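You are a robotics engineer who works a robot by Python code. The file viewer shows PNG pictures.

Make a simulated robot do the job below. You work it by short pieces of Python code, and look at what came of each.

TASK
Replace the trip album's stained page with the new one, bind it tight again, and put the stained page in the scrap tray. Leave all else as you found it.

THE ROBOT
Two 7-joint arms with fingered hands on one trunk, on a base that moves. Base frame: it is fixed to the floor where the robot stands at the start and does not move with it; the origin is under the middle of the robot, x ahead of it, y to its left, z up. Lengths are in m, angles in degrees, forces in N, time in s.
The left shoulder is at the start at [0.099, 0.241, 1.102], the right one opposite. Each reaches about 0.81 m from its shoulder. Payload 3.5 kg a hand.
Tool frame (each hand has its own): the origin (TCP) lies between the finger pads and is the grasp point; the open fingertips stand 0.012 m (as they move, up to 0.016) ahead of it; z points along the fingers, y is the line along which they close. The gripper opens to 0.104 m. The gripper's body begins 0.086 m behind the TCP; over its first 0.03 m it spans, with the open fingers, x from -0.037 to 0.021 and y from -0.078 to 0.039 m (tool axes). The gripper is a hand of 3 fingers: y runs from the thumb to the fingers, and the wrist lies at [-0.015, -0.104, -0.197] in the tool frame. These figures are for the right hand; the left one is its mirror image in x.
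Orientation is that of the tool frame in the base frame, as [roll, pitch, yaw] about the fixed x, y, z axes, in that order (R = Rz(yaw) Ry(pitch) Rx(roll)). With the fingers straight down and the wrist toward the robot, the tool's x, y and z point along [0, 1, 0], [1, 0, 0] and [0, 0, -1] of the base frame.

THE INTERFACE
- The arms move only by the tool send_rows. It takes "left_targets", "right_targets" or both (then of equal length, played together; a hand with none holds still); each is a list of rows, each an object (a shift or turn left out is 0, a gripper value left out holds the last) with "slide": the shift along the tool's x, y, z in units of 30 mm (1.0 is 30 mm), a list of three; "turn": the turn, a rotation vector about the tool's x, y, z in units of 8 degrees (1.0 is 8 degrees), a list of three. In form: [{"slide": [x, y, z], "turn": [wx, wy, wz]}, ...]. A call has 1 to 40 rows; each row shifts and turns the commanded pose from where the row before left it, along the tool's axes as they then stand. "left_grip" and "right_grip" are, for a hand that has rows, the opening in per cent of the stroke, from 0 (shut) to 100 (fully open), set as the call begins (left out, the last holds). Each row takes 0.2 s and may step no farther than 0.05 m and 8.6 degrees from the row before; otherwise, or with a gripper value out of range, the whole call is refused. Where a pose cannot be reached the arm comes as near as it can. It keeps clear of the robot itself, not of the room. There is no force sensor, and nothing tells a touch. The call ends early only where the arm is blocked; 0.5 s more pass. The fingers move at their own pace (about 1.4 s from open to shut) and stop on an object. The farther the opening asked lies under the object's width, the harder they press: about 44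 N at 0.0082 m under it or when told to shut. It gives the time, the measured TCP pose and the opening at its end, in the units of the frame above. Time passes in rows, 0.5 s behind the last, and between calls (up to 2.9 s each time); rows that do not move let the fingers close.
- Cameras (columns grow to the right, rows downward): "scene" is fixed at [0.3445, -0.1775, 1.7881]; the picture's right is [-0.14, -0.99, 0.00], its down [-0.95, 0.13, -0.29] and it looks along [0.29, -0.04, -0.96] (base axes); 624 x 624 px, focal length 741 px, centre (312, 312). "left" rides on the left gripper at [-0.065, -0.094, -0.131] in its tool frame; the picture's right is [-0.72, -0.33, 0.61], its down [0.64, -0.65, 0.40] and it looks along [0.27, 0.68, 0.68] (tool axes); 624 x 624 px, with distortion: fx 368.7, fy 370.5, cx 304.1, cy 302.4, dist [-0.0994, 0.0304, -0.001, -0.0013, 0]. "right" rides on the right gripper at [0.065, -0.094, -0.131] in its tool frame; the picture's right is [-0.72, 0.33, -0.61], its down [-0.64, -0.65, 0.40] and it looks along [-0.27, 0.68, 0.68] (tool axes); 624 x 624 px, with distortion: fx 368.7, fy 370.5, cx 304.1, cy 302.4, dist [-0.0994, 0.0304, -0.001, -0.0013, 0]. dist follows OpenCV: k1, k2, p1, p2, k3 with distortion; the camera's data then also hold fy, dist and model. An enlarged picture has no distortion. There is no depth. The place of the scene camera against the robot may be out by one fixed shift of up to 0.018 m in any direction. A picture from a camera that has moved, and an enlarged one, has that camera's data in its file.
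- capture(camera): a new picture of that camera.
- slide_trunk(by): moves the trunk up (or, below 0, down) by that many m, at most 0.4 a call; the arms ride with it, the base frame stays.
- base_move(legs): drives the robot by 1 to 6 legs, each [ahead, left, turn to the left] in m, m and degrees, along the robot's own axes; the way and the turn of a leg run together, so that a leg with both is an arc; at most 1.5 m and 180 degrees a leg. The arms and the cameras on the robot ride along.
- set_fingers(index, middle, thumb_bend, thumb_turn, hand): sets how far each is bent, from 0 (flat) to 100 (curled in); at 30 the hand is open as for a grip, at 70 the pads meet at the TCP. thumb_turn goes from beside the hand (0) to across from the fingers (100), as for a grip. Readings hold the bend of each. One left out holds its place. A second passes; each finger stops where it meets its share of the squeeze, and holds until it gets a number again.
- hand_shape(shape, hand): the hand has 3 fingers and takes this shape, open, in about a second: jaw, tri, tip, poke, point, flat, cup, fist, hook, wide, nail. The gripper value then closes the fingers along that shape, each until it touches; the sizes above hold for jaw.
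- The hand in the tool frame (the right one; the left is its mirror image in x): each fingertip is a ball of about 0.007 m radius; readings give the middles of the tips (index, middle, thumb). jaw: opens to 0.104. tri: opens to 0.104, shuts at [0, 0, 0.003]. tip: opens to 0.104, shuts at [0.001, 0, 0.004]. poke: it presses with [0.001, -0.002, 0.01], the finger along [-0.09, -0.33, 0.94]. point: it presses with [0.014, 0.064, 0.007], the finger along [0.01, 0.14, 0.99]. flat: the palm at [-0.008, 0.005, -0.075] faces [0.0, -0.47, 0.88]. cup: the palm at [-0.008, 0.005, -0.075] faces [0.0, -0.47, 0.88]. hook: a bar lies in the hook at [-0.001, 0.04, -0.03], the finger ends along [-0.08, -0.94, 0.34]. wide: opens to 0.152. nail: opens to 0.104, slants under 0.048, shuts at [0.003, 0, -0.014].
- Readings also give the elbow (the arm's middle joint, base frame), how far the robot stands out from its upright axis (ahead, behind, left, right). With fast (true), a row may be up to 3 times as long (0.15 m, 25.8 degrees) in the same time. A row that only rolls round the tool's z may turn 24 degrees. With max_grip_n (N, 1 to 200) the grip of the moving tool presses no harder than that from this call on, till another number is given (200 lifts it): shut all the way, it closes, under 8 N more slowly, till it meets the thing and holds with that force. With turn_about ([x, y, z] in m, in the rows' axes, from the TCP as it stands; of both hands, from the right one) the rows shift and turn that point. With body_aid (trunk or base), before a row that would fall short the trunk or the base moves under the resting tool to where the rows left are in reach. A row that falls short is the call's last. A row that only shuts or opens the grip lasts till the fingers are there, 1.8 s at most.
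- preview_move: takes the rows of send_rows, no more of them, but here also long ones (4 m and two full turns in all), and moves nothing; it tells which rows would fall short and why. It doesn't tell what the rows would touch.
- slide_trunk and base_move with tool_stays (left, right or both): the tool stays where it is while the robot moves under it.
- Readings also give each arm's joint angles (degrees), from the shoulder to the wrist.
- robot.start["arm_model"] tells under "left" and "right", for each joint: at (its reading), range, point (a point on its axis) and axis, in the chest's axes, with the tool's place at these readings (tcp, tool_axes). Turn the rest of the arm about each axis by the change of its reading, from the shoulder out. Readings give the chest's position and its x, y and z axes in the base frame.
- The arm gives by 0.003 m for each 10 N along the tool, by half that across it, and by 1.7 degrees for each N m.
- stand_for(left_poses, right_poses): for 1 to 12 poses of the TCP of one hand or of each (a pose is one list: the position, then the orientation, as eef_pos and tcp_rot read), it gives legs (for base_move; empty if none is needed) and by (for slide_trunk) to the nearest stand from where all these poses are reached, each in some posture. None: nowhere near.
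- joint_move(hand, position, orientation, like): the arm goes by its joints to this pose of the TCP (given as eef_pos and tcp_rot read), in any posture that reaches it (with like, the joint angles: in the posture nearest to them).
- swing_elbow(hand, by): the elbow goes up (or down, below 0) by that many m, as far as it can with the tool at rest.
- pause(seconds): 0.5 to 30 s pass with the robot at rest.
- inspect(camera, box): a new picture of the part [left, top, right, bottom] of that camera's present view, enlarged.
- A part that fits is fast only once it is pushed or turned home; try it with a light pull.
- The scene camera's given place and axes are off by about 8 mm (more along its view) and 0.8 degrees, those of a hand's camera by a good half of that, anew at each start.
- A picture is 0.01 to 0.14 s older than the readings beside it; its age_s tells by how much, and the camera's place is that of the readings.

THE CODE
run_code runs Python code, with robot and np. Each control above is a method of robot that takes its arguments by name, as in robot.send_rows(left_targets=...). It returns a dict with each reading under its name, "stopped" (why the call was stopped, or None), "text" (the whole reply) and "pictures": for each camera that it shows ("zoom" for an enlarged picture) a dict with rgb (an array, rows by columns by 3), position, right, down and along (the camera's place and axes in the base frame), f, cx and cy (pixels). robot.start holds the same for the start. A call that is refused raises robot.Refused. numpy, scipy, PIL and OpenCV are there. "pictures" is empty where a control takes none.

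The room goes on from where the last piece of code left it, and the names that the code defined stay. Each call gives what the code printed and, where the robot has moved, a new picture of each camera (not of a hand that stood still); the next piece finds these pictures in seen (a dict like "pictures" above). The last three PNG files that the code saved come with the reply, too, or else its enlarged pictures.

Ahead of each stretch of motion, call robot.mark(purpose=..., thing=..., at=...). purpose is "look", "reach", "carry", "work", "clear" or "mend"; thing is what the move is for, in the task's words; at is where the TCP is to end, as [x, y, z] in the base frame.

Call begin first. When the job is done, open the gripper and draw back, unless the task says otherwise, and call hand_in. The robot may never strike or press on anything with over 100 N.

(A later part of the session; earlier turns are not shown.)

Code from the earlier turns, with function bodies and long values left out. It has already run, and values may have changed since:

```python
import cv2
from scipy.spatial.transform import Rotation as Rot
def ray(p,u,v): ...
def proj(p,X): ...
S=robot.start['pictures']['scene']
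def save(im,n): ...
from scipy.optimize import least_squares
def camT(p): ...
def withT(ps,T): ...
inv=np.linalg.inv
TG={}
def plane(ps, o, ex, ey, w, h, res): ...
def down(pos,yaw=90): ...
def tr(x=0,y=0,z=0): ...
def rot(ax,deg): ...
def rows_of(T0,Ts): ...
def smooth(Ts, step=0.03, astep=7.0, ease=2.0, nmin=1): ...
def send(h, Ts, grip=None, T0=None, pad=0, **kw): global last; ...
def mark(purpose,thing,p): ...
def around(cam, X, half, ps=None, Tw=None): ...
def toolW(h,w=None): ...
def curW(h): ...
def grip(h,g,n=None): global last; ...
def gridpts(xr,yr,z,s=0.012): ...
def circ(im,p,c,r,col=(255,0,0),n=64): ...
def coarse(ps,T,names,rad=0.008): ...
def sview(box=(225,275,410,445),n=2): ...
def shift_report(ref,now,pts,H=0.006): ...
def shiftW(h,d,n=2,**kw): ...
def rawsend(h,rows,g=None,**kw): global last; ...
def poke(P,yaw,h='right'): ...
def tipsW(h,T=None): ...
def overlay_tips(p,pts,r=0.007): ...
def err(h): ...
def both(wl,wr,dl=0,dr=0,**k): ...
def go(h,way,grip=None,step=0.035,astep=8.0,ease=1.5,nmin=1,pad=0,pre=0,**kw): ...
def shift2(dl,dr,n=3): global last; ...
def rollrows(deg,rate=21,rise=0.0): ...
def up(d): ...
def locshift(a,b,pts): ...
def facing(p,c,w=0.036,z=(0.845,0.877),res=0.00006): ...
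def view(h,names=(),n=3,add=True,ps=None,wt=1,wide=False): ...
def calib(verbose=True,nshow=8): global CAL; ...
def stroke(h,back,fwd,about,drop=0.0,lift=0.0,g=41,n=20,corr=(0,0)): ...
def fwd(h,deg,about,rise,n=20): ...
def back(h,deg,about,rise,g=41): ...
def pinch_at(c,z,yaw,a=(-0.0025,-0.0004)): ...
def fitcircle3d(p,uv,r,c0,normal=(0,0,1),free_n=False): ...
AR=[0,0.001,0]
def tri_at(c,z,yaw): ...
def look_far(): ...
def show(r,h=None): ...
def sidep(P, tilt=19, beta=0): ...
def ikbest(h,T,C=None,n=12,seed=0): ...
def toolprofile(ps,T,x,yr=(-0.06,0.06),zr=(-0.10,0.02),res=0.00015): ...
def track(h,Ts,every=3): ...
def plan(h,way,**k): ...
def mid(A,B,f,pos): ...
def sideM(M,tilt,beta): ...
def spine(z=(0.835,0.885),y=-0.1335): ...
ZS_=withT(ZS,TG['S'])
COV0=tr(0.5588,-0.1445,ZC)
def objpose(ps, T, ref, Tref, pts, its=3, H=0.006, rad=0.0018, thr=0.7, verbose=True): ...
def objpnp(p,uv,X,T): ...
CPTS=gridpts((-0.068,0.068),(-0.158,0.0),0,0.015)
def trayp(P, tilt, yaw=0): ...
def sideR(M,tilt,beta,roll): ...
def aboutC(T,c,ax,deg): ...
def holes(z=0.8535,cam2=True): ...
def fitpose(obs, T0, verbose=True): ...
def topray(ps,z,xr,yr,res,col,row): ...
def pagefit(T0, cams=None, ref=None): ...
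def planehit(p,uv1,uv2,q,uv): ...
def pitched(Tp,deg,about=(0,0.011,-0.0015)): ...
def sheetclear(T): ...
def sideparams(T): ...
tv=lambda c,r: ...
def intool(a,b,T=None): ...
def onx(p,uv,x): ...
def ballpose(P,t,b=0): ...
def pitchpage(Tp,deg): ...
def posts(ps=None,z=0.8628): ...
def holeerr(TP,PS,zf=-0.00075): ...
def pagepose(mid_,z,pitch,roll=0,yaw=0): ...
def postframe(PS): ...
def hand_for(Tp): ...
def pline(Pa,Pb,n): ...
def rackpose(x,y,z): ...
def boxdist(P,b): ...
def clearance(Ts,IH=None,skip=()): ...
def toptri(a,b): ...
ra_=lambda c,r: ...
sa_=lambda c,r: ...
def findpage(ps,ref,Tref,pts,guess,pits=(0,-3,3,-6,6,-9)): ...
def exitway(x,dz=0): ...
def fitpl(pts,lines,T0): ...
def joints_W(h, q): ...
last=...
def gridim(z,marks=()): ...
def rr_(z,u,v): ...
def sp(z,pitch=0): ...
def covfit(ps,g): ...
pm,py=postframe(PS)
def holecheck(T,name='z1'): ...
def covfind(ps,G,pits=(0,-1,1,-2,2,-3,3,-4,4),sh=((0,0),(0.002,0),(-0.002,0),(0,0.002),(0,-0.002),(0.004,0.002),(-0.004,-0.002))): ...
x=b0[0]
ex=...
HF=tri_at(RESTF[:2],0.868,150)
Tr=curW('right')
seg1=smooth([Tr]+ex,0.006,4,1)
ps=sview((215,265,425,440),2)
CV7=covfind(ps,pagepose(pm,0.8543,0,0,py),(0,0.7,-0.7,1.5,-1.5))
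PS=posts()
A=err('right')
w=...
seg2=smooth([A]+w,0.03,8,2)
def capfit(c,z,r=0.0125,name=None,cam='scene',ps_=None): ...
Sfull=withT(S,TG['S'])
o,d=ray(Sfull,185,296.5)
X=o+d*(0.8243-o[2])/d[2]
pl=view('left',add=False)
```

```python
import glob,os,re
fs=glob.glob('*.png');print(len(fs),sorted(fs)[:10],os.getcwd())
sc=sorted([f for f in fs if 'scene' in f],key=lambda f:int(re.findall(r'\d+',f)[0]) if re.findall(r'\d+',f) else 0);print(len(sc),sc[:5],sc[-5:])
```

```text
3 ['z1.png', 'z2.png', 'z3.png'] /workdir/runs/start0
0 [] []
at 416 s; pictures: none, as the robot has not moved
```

```python
CF=np.array([0.6741,-0.0572]);CN=np.array([0.5149,-0.0793])
for uv in ((152,258),(128,217)):
    o,d=ray(Sfull,*uv);print(o+d*(0.733-o[0])/d[0])
HF=tri_at(CF+[-0.003,-0.006],0.872,85)
A=err('right');B=down([0,0,0],130)
w=[ballpose([x+0.002,-0.334,0.856],39,0),mid(A,B,0.2,[0.553,-0.318,0.892]),mid(mid(A,B,0.55,[0,0,0]),HF,0.1,[0.60,-0.225,0.912]),mid(mid(A,B,0.75,[0,0,0]),HF,0.55,[0.652,-0.115,0.90]),HF]
w2=[w[0],mid(A,HF,0.2,[0.553,-0.318,0.892]),mid(A,HF,0.55,[0.60,-0.225,0.912]),mid(A,HF,0.88,[0.652,-0.115,0.90]),HF]
for ww in (w,w2):
    seg2=smooth([A]+ww,0.03,8,2);print(len(seg2));print(track('right',seg2))
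    print(robot.preview_move(right_targets=rows_of(A,seg2))['text'][:30])
```

```text
[ 0.733  -0.0186  0.8347]
[ 0.733  -0.0174  0.9707]
19
0 [ 0.542 -0.323  0.866] [ 59.  79. -51. 122.  94. -81. 128.] 0.0 22
3 [ 0.55  -0.323  0.887] [ 78.  79. -67. 122.  93. -80. 113.] 0.0 22
6 [ 0.563 -0.302  0.9  ] [ 88.  75. -74. 123.  88. -79.  98.] 0.0 21
9 [ 0.586 -0.254  0.91 ] [ 96.  65. -80. 124.  81. -78.  88.] 0.0 20
12 [ 0.618 -0.188  0.91 ] [101.  51. -86. 122.  70. -77.  84.] 0.0 22
15 [ 0.654 -0.111  0.899] [103.  32. -92. 114.  58. -79.  85.] 0.0 30
18 [ 0.67  -0.063  0.872] [104.  17. -99. 105.  51. -84.  97.] 0.0 31
19.927827371481385
every row is in reach
right fi
16
0 [ 0.542 -0.323  0.866] [ 59.  79. -51. 122.  94. -81. 128.] 0.0 22
3 [ 0.553 -0.318  0.892] [ 84.  77. -71. 123.  90. -83. 118.] 0.0 21
6 [ 0.582 -0.262  0.909] [102.  63. -87. 125.  82. -85. 115.] 0.0 19
9 [ 0.619 -0.188  0.91 ] [110.  44. -95. 121.  72. -85. 111.] 0.0 23
12 [ 0.654 -0.111  0.899] [109.  27. -99. 112.  61. -84. 103.] 0.0 31
15 [ 0.67  -0.063  0.872] [ 104.   17. -100.  105.   52.  -84.   97.] 0.0 31
19.027816810778916
every row is in reach
right fi
at 416 s; pictures: scene
```

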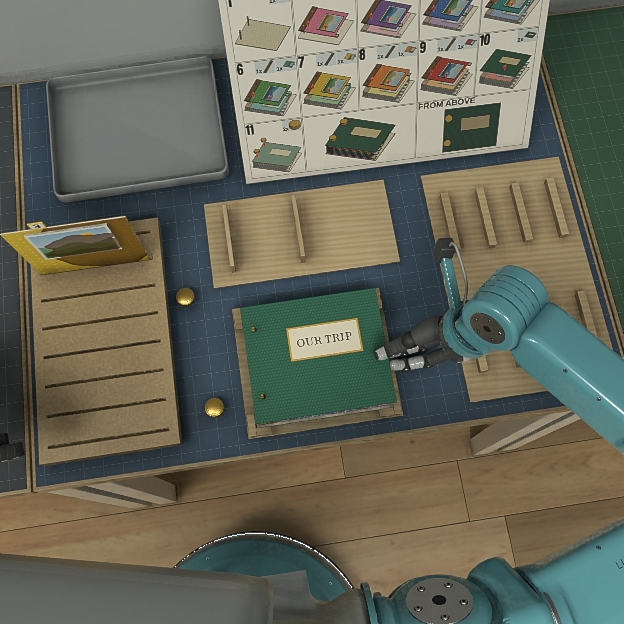

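```python
mark('reach','far screw cap',tri_at(CF,0.8235,85))
send('right',seg2,T0=A)
if not last['stopped']:
    last=robot.hand_shape(shape='tri',hand='right');show(last,'right')
    pr=view('right');Tr=toolW('right')
    save(np.hstack([capfit(CF,0.8243,cam='right',ps_=pr)]),'z1')
```

```text
right W [ 0.6713 -0.0645  0.8698] [179.99   0.43  85.23] w 0.0151 jaw [64.0, 64.0, 64.0, 100.0] q [87.7, 17.3, -82.0, 104.7, 39.6, -95.5, 85.3] 
   tips [[0.0064, 0.0157, 0.0037], [-0.0107, 0.0142, 0.0043], [0.0009, -0.0151, 0.0037]]
t 419.8 stopped None chest [0.2149, -0.04, 1.1069]
right W [ 0.6713 -0.0646  0.8699] [-179.99    0.35   85.18] w 0.0974 tri [30.0, 31.0, 35.0, 98.0] q [87.6, 17.4, -82.0, 104.8, 39.6, -95.5, 85.4] 
   tips [[0.0099, 0.0576, 0.0031], [-0.0089, 0.0583, 0.0037], [-0.0001, -0.0586, 0.002]]
t 420.7 stopped None chest [0.2149, -0.0399, 1.1069]
right pts 0 38 med 0.24 max 1.60 mrad vs guess: deg [0.05 0.09 0.03] mm [ 0.1  0.5 -0.3]
tool by camera [ 0.6715 -0.0641  0.8698] [179.91   0.37  85.15]
at 424 s; pictures: scene, right, z1.png
```

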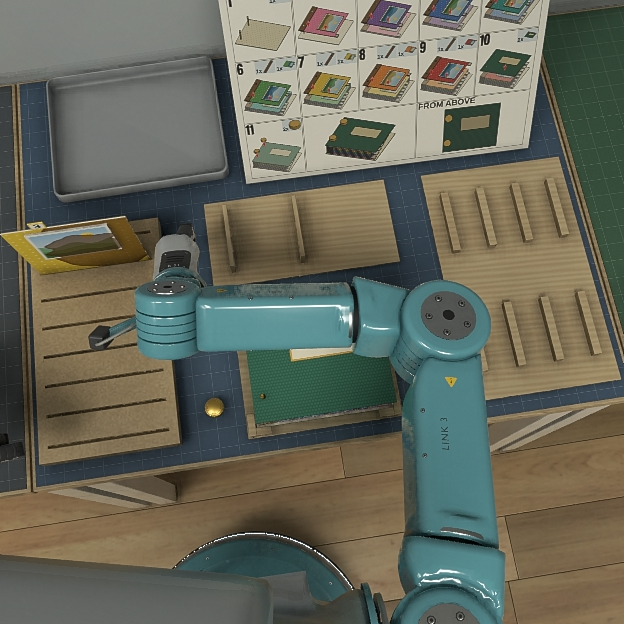

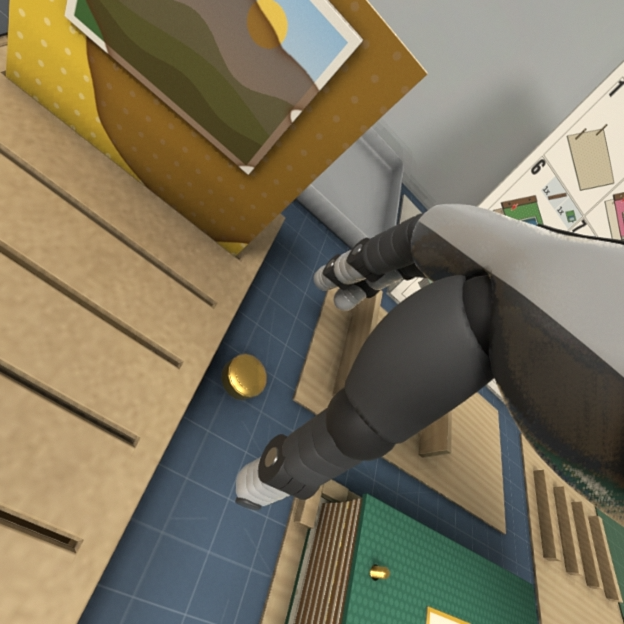

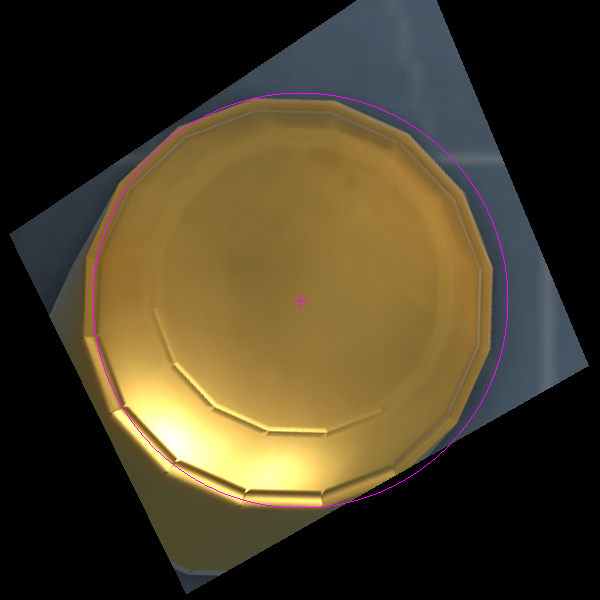

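```python
CF=np.array([0.674,-0.0568])
G_=tri_at(CF,0.8235,85)
mark('reach','far screw cap',G_)
go('right',[tri_at(CF,0.848,85),G_],grip=41,step=0.012,ease=1.5)
pr=view('right');Tr=toolW('right');print(tipsW('right',Tr).round(4))
save(around('right',np.r_[CF,0.822],70,pr)['rgb'],'z1')
```

```text
6 rows
right W [ 0.6723 -0.0565  0.8241] [179.82  -0.06  84.74] w 0.0414 tri [55.0, 55.0, 54.0, 100.0] q [83.8, 16.1, -86.0, 101.4, 34.9, -91.0, 87.8] 
   tips [[0.0077, 0.0267, 0.0034], [-0.0077, 0.0277, 0.003], [0.0003, -0.0277, 0.0029]]
t 425.6 stopped None chest [0.2147, -0.0399, 1.1073]
right pts 0 21 med 0.41 max 1.43 mrad vs guess: deg [-0.09 -0.09  0.02] mm [0.2 0.5 0.3]
tool by camera [ 0.6723 -0.0559  0.8241] [179.93  -0.1   84.71]
[[ 0.6996 -0.0507  0.8208]
 [ 0.6991 -0.0661  0.8211]
 [ 0.6447 -0.0531  0.8212]]
at 426 s; pictures: scene, right, z1.png
```

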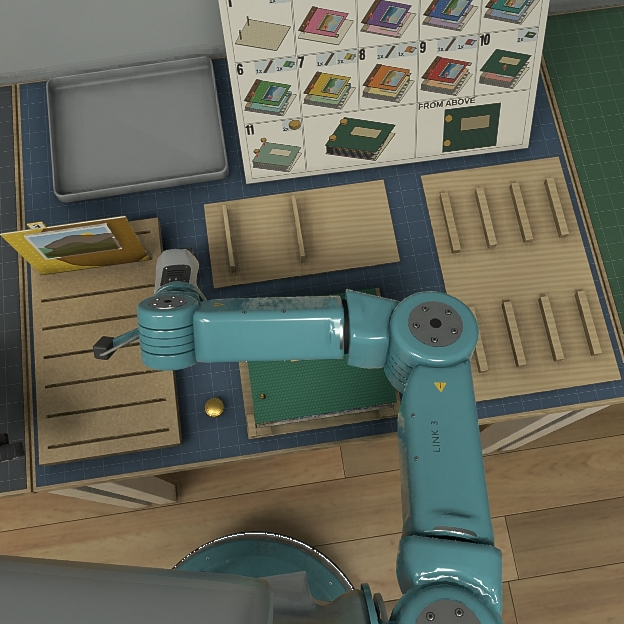

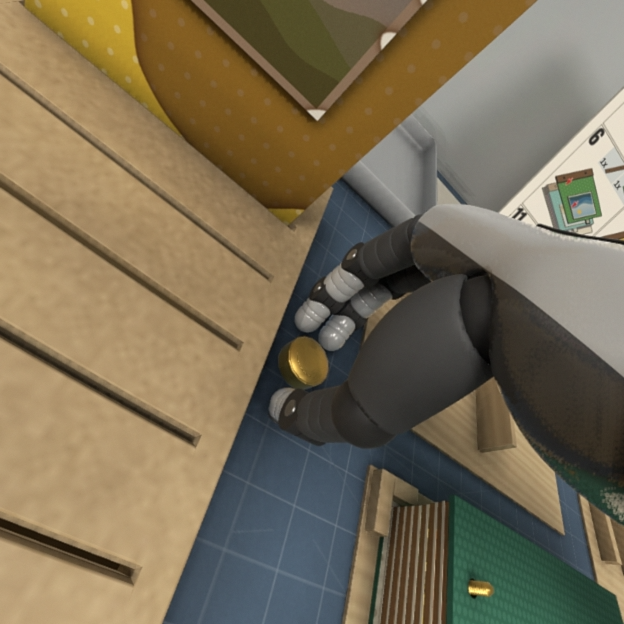

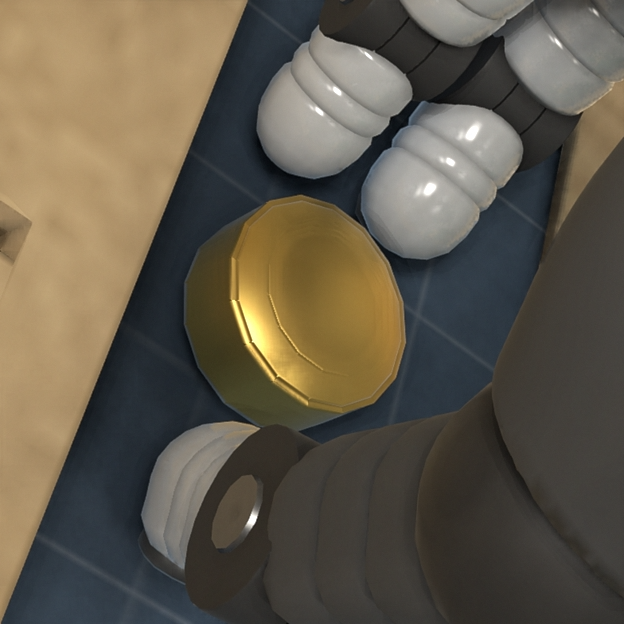

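```python
grip('right',0,20)
T0=curW('right')
HP=tri_at(PS[1],0.8815,240)
w=[tri_at(CF+[-0.001,-0.002],0.850,88),tri_at(CF+[-0.015,-0.022],0.882,115),tri_at(PS[1]+[0.018,0.022],0.892,185),HP]
Ts=smooth([T0]+w,0.02,8,1.5);print(len(Ts));print(track('right',Ts,4))
pv=robot.preview_move(right_targets=rows_of(T0,Ts));print(pv['text'][:100])
if pv['text'].startswith('every') and last['right_width']>0.015:
    mark('carry','far screw cap',tri_at(PS[1],0.872,240))
    send('right',Ts,T0=T0)
    pr=view('right');Tr=toolW('right')
    pl=view('left',add=False)
    save(around('right',np.r_[PS[1],0.872],60,pr)['rgb'],'z1')
    save(around('left',np.r_[PS[1],0.868],25,pl)['rgb'],'z2')
    save(around('scene',np.r_[PS[1],0.872],30)['rgb'],'z3')
```

```text
right W [ 0.6723 -0.0566  0.8241] [179.82  -0.06  84.74] w 0.0178 tri [65.0, 64.0, 63.0, 100.0] q [83.8, 16.1, -86.0, 101.5, 34.9, -91.0, 87.9] 
   tips [[0.0092, 0.0142, 0.0028], [-0.0077, 0.0152, 0.0041], [0.0008, -0.0165, 0.0031]]
t 427.8 stopped None chest [0.2147, -0.0399, 1.1073]
22
0 [ 0.672 -0.057  0.832] [ 91.  17. -93. 102.  41. -87.  92.] 0.0 28
4 [ 0.66  -0.076  0.88 ] [ 96.  29. -89. 111.  50. -73.  66.] 0.0 33
8 [ 0.643 -0.099  0.888] [ 88.  38. -78. 111.  69. -62.  20.] 0.0 33
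12 [ 0.626 -0.119  0.892] [ 85.  39. -71. 102.  94. -67. -27.] 0.0 42
16 [ 0.614 -0.134  0.89 ] [ 89.  34. -74.  90. 111. -81. -64.] 0.0 34
20 [ 0.605 -0.145  0.883] [ 96.  27. -86.  79. 121. -93. -94.] 0.0 22
21 [ 0.604 -0.146  0.882] [ 97.  26. -88.  78. 122. -94. -97.] 0.0 21
20.891534841134686
every row is in reach
right fingertips at the last pose, as now bent (base frame): [[0.594, -0.145, 
right W [ 0.6042 -0.1455  0.8831] [ 179.32    0.06 -119.85] w 0.0159 tri [65.0, 65.0, 63.0, 100.0] q [90.3, 25.1, -76.6, 78.0, 115.0, -100.2, -94.5] 
   tips [[0.0101, 0.0136, 0.0041], [-0.0086, 0.0137, 0.0031], [-0.0005, -0.0158, 0.0024]]
t 432.7 stopped None chest [0.2141, -0.0393, 1.1068]
right pts 0 17 med 0.31 max 1.39 mrad vs guess: deg [-0.1  -0.33  0.13] mm [-0.6  0.5  0.6]
tool by camera [ 0.6038 -0.1458  0.8829] [ 179.57   -0.22 -119.87]
left pts 0 32 med 0.28 max 0.64 mrad vs guess: deg [-0.01 -0.01  0.05] mm [-0.4 -0.8  0.8]
at 433 s; pictures: scene, right, z1.png, z2.png, z3.png
```

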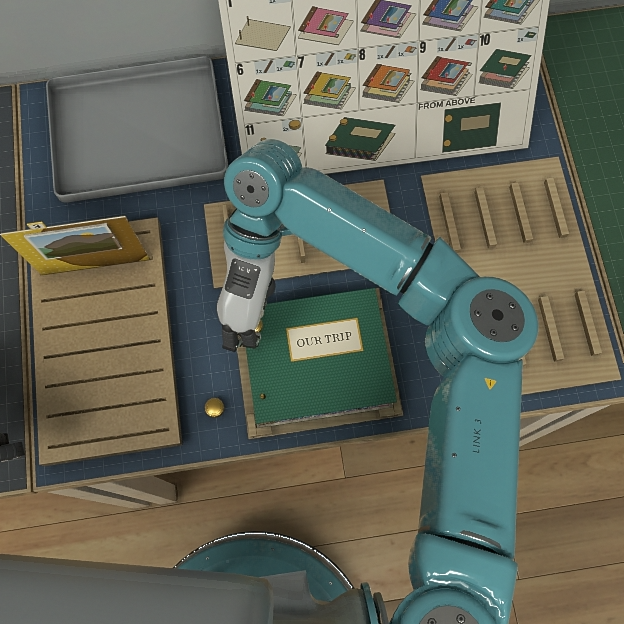

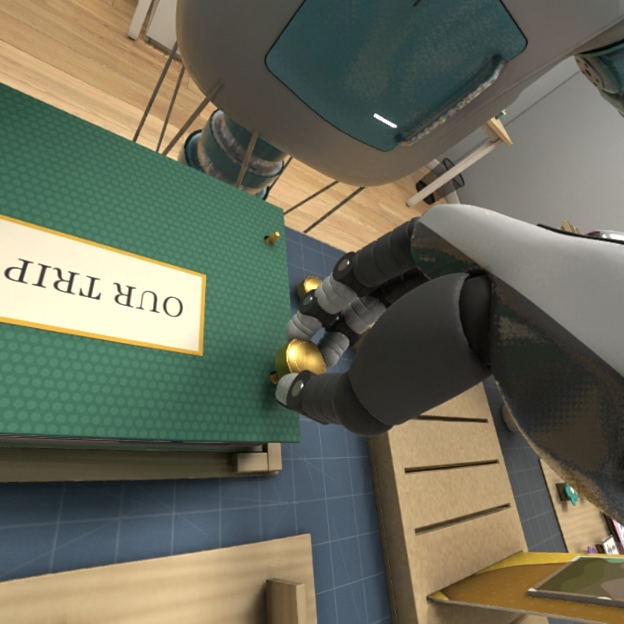

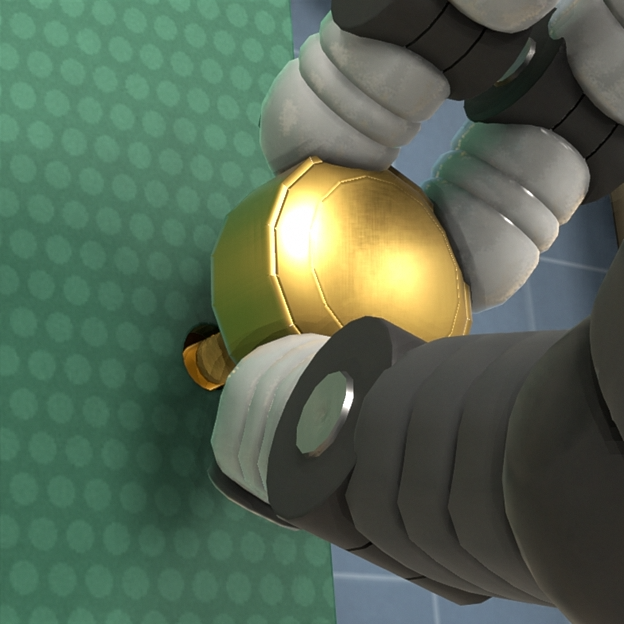

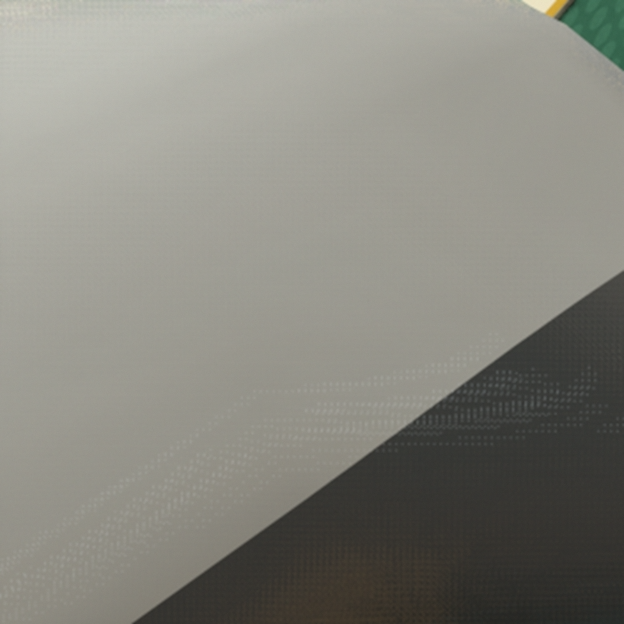

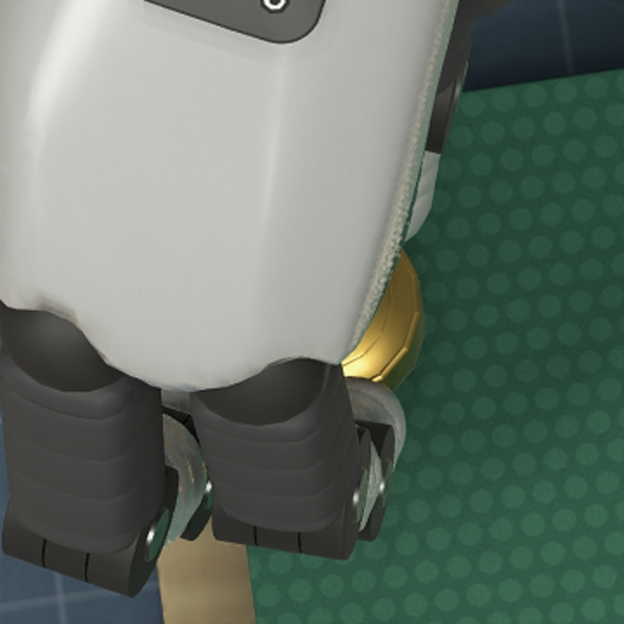

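```python
zr=around('right',(Tr@np.r_[0,0.001,0.003,1])[:3],34,pr);zs=around('scene',np.r_[PS[1],0.882],14)
def capover(z,Tc,gain=1.0):
    im=np.clip(z['rgb'].astype(float)*gain,0,255).astype(np.uint8).copy()
    for r,h,col in ((0.0124,0,(255,0,255)),(0.0124,-0.0101,(0,255,255)),(0.0089,0.0011,(255,0,0))):
        for a in np.radians(np.arange(0,360,6)):
            u,v=proj(z,(Tc@np.r_[r*np.cos(a),r*np.sin(a),h,1])[:3]);cv2.circle(im,(int(round(u)),int(round(v))),1,col,-1)
    return im
CAPIN=tr(0,0.001,-0.0002)@rot('x',180)
save(capover(zr,Tr@CAPIN),'z1');save(capover(zs,Tr@CAPIN,1.3),'z2');print((Tr@CAPIN)[:3,3],PS[1])
```

```text
[ 0.6029 -0.1453  0.8831] [ 0.6035 -0.1451]
at 433 s; pictures: z1.png, z2.png
```

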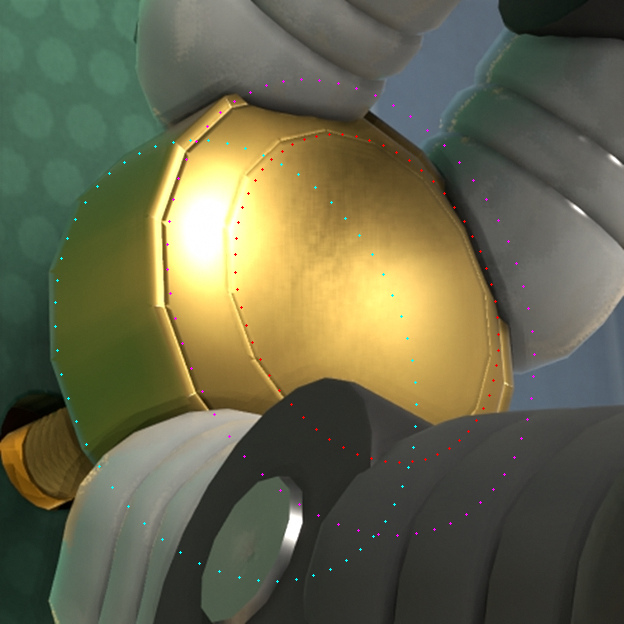

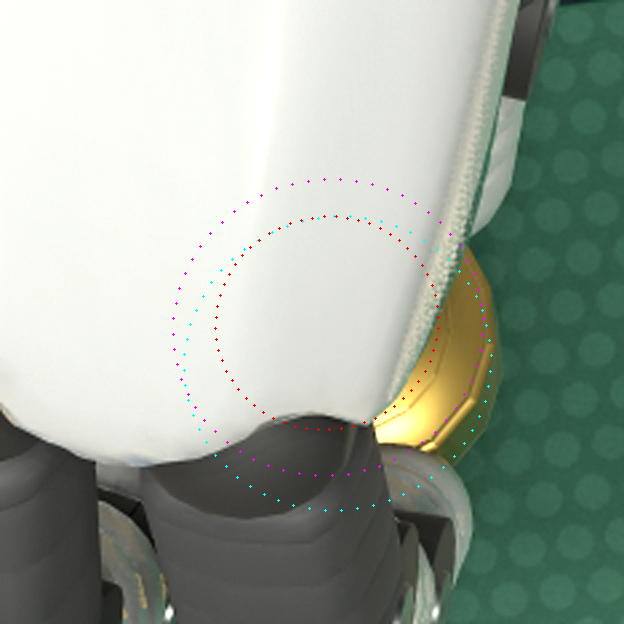

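```python
def capsolve(obs,T0):
    # obs: (picture,u,v,r,h)
    def TT(v):
        T=np.eye(4);T[:3,:3]=Rot.from_rotvec([v[3],v[4],0]).as_matrix()@T0[:3,:3];T[:3,3]=T0[:3,3]+v[:3];return T
    def f(v):
        T=TT(v);n=T[:3,2];res=[]
        for z,u,w,r,h in obs:
            o,d=ray(z,u,w);c=T[:3,3]+n*h;X=o+d*((c-o)@n)/(d@n);res.append((np.linalg.norm(X-c)-r)*1e3)
        return np.r_[res,v[:3]*50,v[3:]*0.5]
    s=least_squares(f,np.zeros(5),x_scale=[1e-3]*3+[1e-2]*2);T=TT(s.x)
    print('top',T[:3,3].round(4),'axis',np.degrees(T[:2,2]).round(1),'bottom',(T@np.r_[0,0,-0.0143,1])[:3].round(4),'res',s.fun[:-5].round(2));return T
RT=0.0125
obs=[(zr,*uv,RT,0) for uv in ((232,95),(172,146),(153,218),(155,305),(192,396),(512,385),(507,323),(372,112))]+[(zr,*uv,RT,-0.0101) for uv in ((50,272),(51,358),(80,198),(90,455))]+[(zs,*uv,RT,0) for uv in ((470,246),(490,290),(492,345),(475,402),(437,447))]+[(zs,*uv,RT,-0.0101) for uv in ((486,428),(456,466))]
TC=capsolve(obs,Tr@CAPIN);print(inv(Tr)@TC)
save(capover(zr,TC),'z1');save(capover(zs,TC,1.3),'z2')
```

```text
top [ 0.6027 -0.146   0.8826] axis [-3.1  1.4] bottom [ 0.6035 -0.1463  0.8683] res [-0.28  0.   -0.04  0.34  0.32 -0.37 -0.45 -0.18 -0.6  -0.66 -0.37 -0.83  0.13  0.19  0.07  0.21  0.18  0.21  0.15]
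[[ 1.      0.0005  0.0096  0.0006]
 [-0.0001 -0.9977  0.0672  0.0009]
 [ 0.0096 -0.0672 -0.9977  0.0003]
 [ 0.      0.      0.      1.    ]]
at 433 s; pictures: z1.png, z2.png
```

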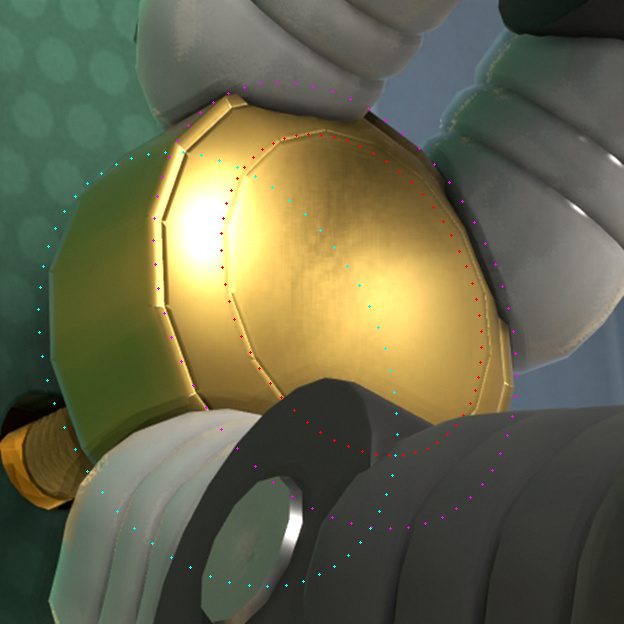

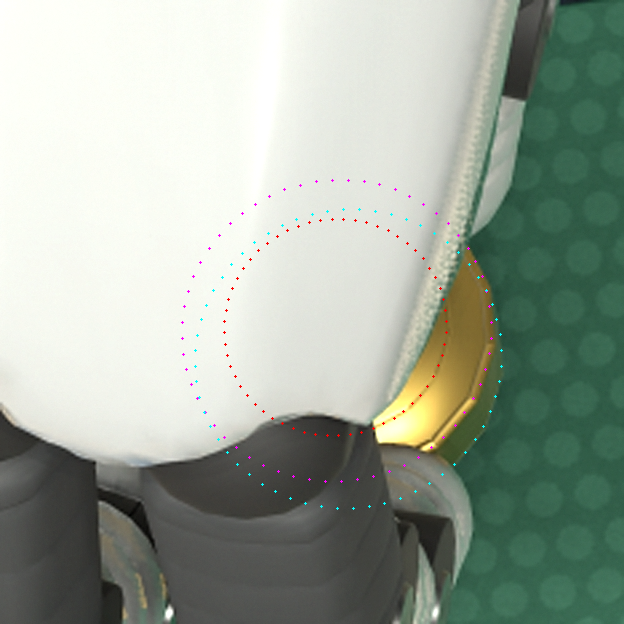

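```python
for RT,hb in ((0.0123,-0.0097),(0.0122,-0.0095),(0.0122,-0.0101)):
    obs=[(zr,*uv,RT,0) for uv in ((232,95),(172,146),(153,218),(155,305),(192,396),(512,385),(507,323),(372,112))]+[(zr,*uv,RT,hb) for uv in ((50,272),(51,358),(80,198),(90,455))]+[(zs,*uv,RT,0) for uv in ((470,246),(490,290),(492,345),(475,402),(437,447))]+[(zs,*uv,RT,hb) for uv in ((486,428),(456,466))]
    TC=capsolve(obs,Tr@CAPIN)
# the post as the hand camera sees it
zp=around('right',np.r_[PS[0],0.860],20,pr)
im=zp['rgb'].copy()
for zz in (0.8628,0.8543):
    u,v=proj(zp,np.r_[PS[0],zz]);cv2.drawMarker(im,(int(u),int(v)),(255,0,255),cv2.MARKER_CROSS,14,1)
save(im,'z1')
```

```text
top [ 0.6027 -0.1462  0.8827] axis [-2.4  0.8] bottom [ 0.6033 -0.1464  0.8684] res [-0.27 -0.03 -0.13  0.21  0.21 -0.05 -0.21 -0.18 -0.37 -0.32 -0.3  -0.41  0.1   0.12 -0.01  0.17  0.24  0.26  0.24]
top [ 0.6026 -0.1464  0.8827] axis [-2.1  0.4] bottom [ 0.6032 -0.1465  0.8684] res [-0.26 -0.05 -0.17  0.14  0.15  0.1  -0.1  -0.18 -0.25 -0.16 -0.25 -0.21  0.09  0.08 -0.05  0.16  0.27  0.29  0.29]
top [ 0.6026 -0.1463  0.8828] axis [-2.4  0. ] bottom [ 0.6032 -0.1463  0.8685] res [-0.27 -0.02 -0.12  0.23  0.28 -0.09 -0.32 -0.27 -0.47 -0.49 -0.28 -0.57  0.15  0.14 -0.    0.18  0.27  0.3   0.25]
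at 433 s; pictures: z1.png
```

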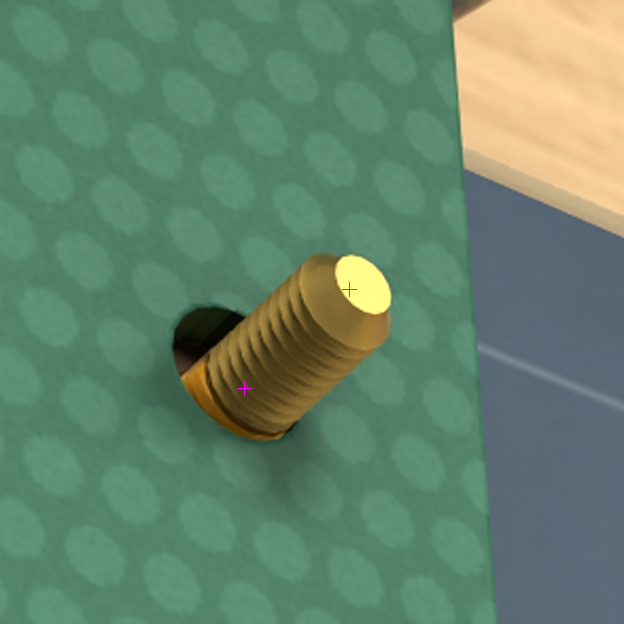

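```python
d=np.array([0.0003,0.0013,0])
Ts=[tr(*(d*0.7+[0,0,-0.002]))@Tr,tr(*(d+[0,0,-0.0045]))@Tr,tr(*(d+[0,0,-0.007]))@Tr,tr(*(d+[0,0,-0.0095]))@Tr,tr(*(d+[0,0,-0.011]))@Tr]
mark('carry','far screw cap',Ts[-1])
send('right',Ts,T0=Tr)
pr=view('right');Tr2=toolW('right')
zr=around('right',(Tr2@np.r_[0,0.001,0.003,1])[:3],34,pr);zs=around('scene',np.r_[PS[1],0.872],14)
CI=inv(Tr)@TC;print((Tr2@CI)[:3,3])
save(capover(zr,Tr2@CI),'z1');save(capover(zs,Tr2@CI,1.3),'z2')
```

```text
right W [ 0.6041 -0.1432  0.8728] [ 179.3     0.04 -119.97] w 0.016 tri [65.0, 66.0, 63.0, 100.0] q [89.3, 24.6, -76.8, 77.5, 114.1, -99.6, -95.2] 
   tips [[0.0101, 0.0136, 0.0041], [-0.0091, 0.013, 0.0035], [0.0011, -0.0165, 0.0012]]
t 433.8 stopped None chest [0.2139, -0.0393, 1.1069]
right pts 0 17 med 0.34 max 1.70 mrad vs guess: deg [-0.06 -0.36  0.17] mm [ 0.  -0.1  1.3]
tool by camera [ 0.6042 -0.1442  0.8732] [ 179.53   -0.3  -119.97]
[ 0.603  -0.1447  0.8731]
at 434 s; pictures: scene, right, z1.png, z2.png
```

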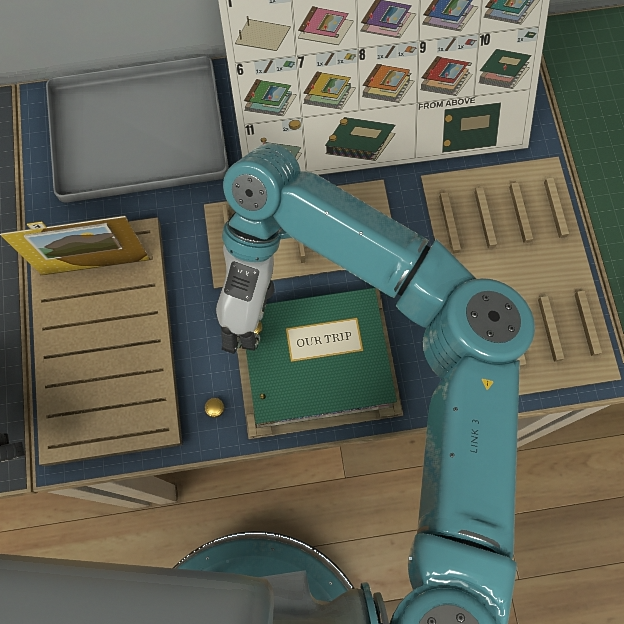

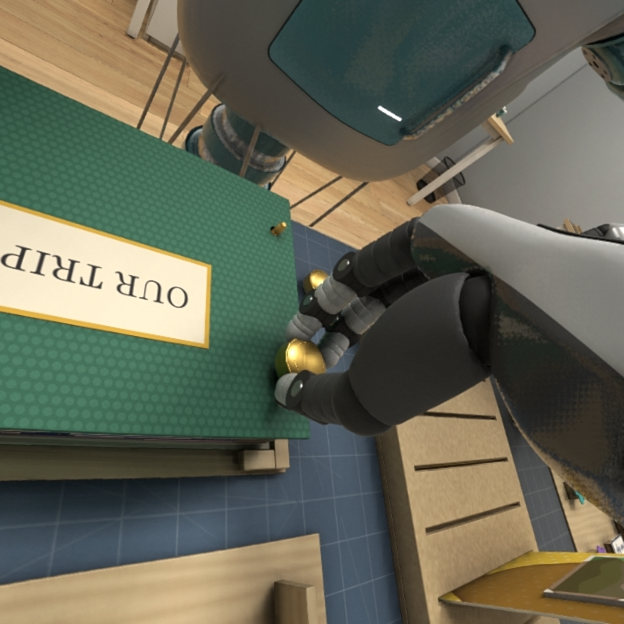

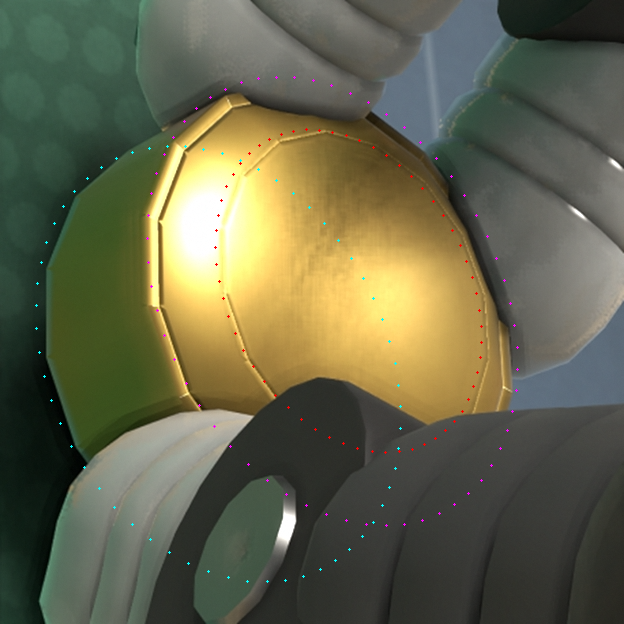

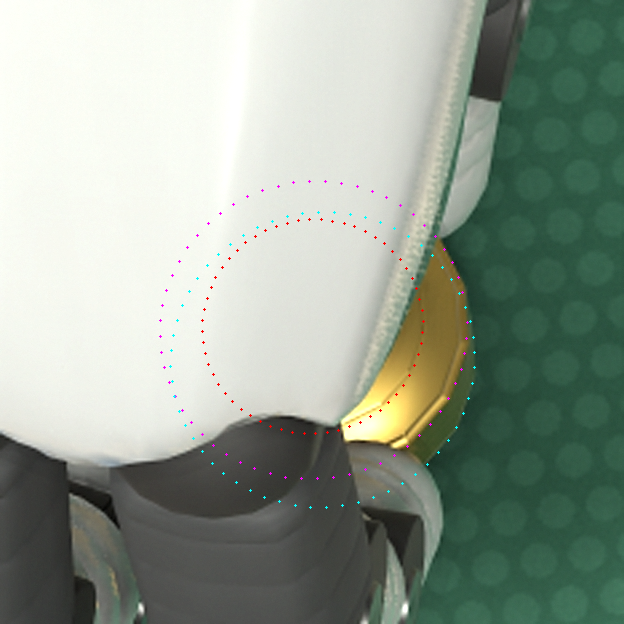

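```python
mark('work','far screw cap',tri_at(PS[1],0.872,40))
rawsend('right',rollrows(-200,rise=-0.0009),turn_about=AR)
pr=view('right');Tr2=toolW('right')
zr=around('right',(Tr2@np.r_[0,0.001,0.003,1])[:3],34,pr)
print((Tr2@CI)[:3,3])
save(capover(zr,tr(*PS[1],0.8722)),'z1')
```

```text
right W [ 0.6041 -0.1447  0.8724] [-179.99   -0.12   40.07] w 0.0153 tri [66.0, 65.0, 63.0, 100.0] q [98.2, 19.4, -94.4, 114.3, 60.7, -115.9, 139.8] 
   tips [[0.0085, 0.0141, 0.0023], [-0.0089, 0.0127, 0.0045], [-0.0013, -0.0163, 0.0019]]
t 436.6 stopped None chest [0.2142, -0.0405, 1.108]
right pts 0 51 med 0.58 max 2.92 mrad vs guess: deg [ 0.17 -0.02  0.09] mm [-0.8  0.3 -0.7]
tool by camera [ 0.6039 -0.1444  0.8718] [179.87  -0.25  40.13]
[ 0.6052 -0.1443  0.8718]
at 437 s; pictures: scene, right, z1.png
```

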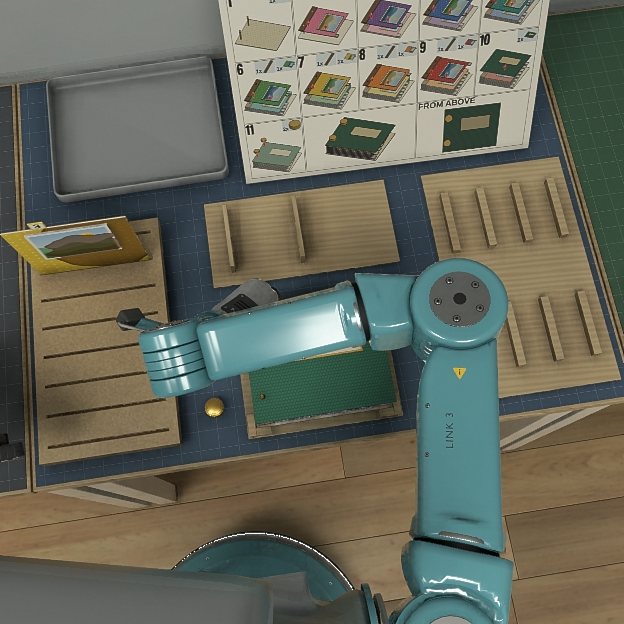

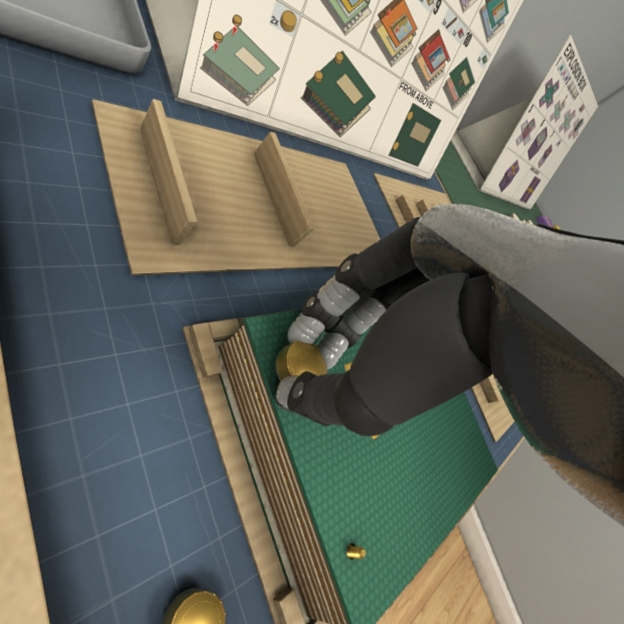

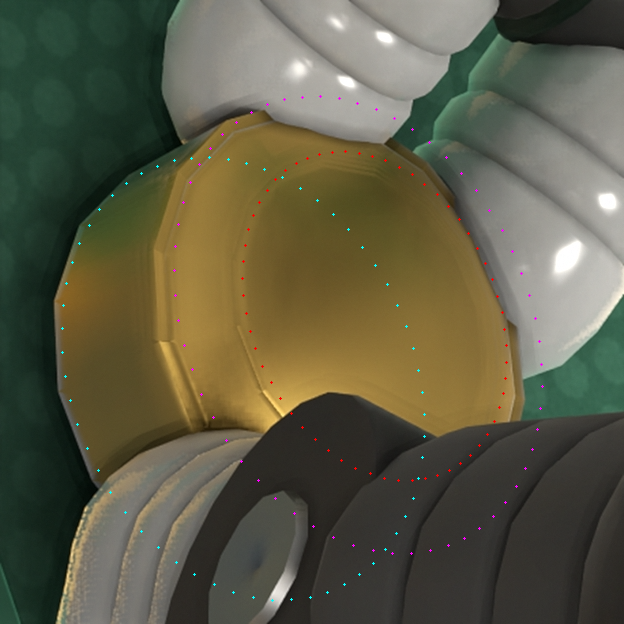

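```python
back('right',200,AR,0)
pr=view('right');Tr2=toolW('right')
def capz(c,z0,pr,name='z1',zs_=(0,)):
    zr=around('right',np.r_[c,z0-0.003],36,pr)
    ims=[capover(zr,tr(*c,z0+dz)) for dz in zs_]
    save(np.hstack(ims),name);return zr
zr=capz(PS[1],0.8712,pr)
zs=around('scene',np.r_[PS[1],0.872],14);save(capover(zs,tr(*PS[1],0.8712),1.2),'z2')
```

```text
right W [ 0.6041 -0.1448  0.8703] [ 179.47    0.24 -119.64] w 0.0435 tri [54.0, 53.0, 53.0, 100.0] q [98.3, 25.4, -91.9, 77.2, 124.1, -91.7, -100.2] 
   tips [[0.0082, 0.0275, 0.0037], [-0.0072, 0.0288, 0.0043], [0.0006, -0.0289, 0.004]]
t 440.6 stopped None chest [0.2145, -0.0399, 1.1074]
right pts 0 14 med 0.32 max 1.48 mrad vs guess: deg [-0.12 -0.02  0.46] mm [0.6 1.1 1. ]
tool by camera [ 0.605  -0.1439  0.871 ] [ 179.45   -0.05 -120.02]
at 441 s; pictures: scene, right, z1.png, z2.png
```

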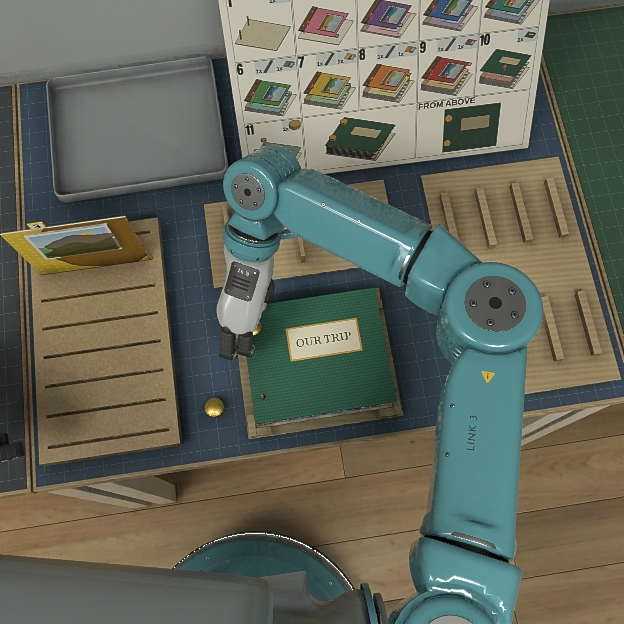

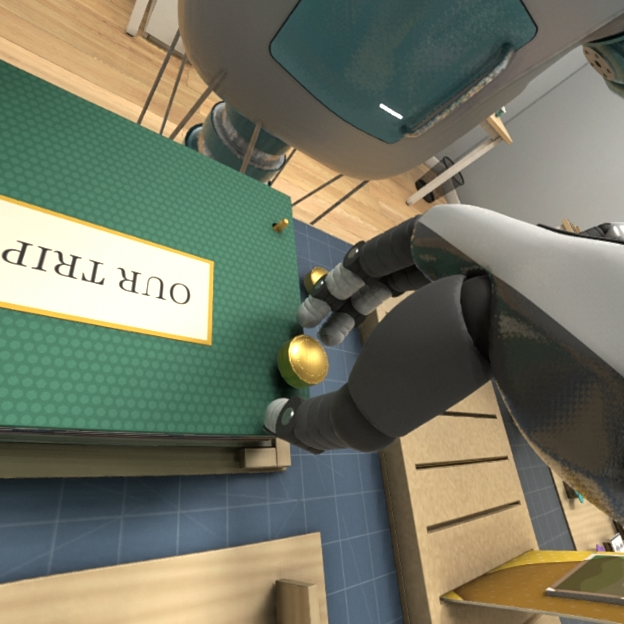

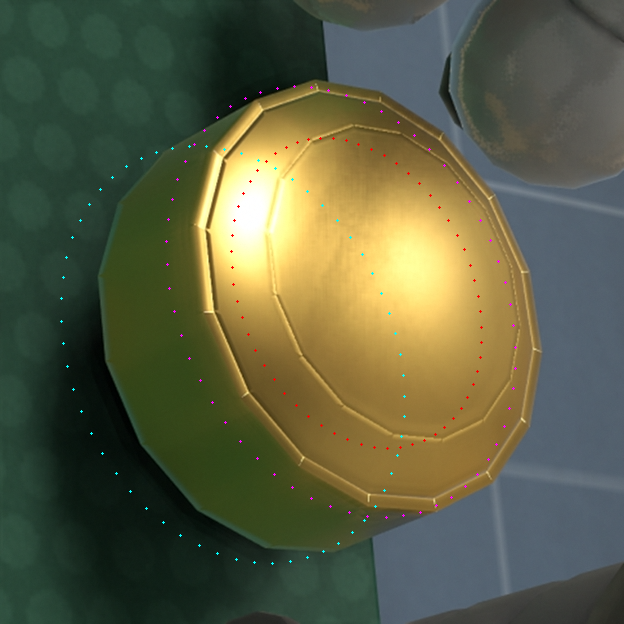

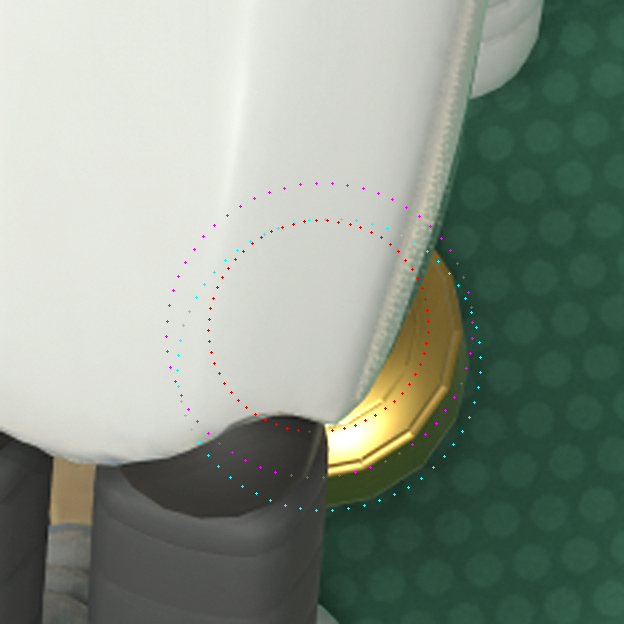

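```python
from scipy.optimize import minimize
from scipy.ndimage import map_coordinates
import io,contextlib
def quiet(f,*a,**k):
    s=io.StringIO()
    with contextlib.redirect_stdout(s): r=f(*a,**k)
    return r,s.getvalue()
def projN(z,X):
    Y=(X-np.array(z['position']));a=Y@np.array(z['along'])
    return z['cx']+z['f']*(Y@np.array(z['right']))/a,z['cy']+z.get('fy',z['f'])*(Y@np.array(z['down']))/a
def polypts(c,ph,r=0.0122,m=5):
    a=np.radians(ph+np.arange(17)*22.5);V=np.c_[r*np.cos(a),r*np.sin(a)];t=(np.arange(m)+0.5)/m
    P=(V[:-1,None]*(1-t)[None,:,None]+V[1:,None]*t[None,:,None]).reshape(-1,2);n=np.repeat((V[:-1]+V[1:])/2,m,0);n/=np.linalg.norm(n,axis=1)[:,None]
    return np.c_[P+c[:2],np.full(len(P),c[2])],np.c_[n,np.zeros(len(P))]
def goldmap(z):
    im=z['rgb'].astype(np.float32)+3;g=(im[...,0]-im[...,2])/(im[...,0]+im[...,2]);g=np.clip((g-0.12)/0.12,0,1)
    return cv2.GaussianBlur(g,(0,0),2.0),g
def capmeasure(c,z0,pr,name='z1',CVg=None):
    global CV7
    ps=sview((215,265,425,440),2)
    CVs,s1=quiet(objpose,ps,CV7,ZS_,COV0,CPTS);CVr,s2=quiet(objpose,pr,CVs,ZS_,COV0,CPTS,H=0.006,rad=0.0022)
    Tc=CVs@inv(CVr)@camT(pr[0]);pr2=withT(pr,Tc)
    zr=around('right',np.r_[c,z0-0.003],40,pr2);zs=around('scene',np.r_[c,z0],14)
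    print('scene',s1.strip(),'| right',s2.strip())
    return zr,zs,pr2
zr,zs,pr2=capmeasure(PS[1],0.872,pr)
save(np.hstack([(goldmap(zr)[1]*255).astype(np.uint8),(goldmap(zs)[1]*255).astype(np.uint8)]),'z1')
save(np.hstack([capover(zr,tr(*PS[1],0.8712)),capover(zs,tr(*PS[1],0.8712))]),'z2')
print(posts())
```

```text
Traceback (most recent call last):
  File "code196", line 6, in quiet
    with contextlib.redirect_stdout(s): r=f(*a,**k)
                                          ~^^^^^^^^
  File "code74", line 13, in objpose
    m=match(a,b,c,H=H,rad=rad)
  File "code24", line 14, in match
    a=pick(pref,c if cref is None else cref);b=pick(ps,c)
  File "code24", line 7, in pick
    u,v,z=projN(p,np.array(c)[None]);h,w=p['rgb'].shape[:2];m=min(u[0],v[0],w-u[0],h-v[0])
    ^^^^^
ValueError: not enough values to unpack (expected 3, got 2)
at 441 s; pictures: 2319_zoom.png, 2320_zoom.png, 2321_zoom.png
```

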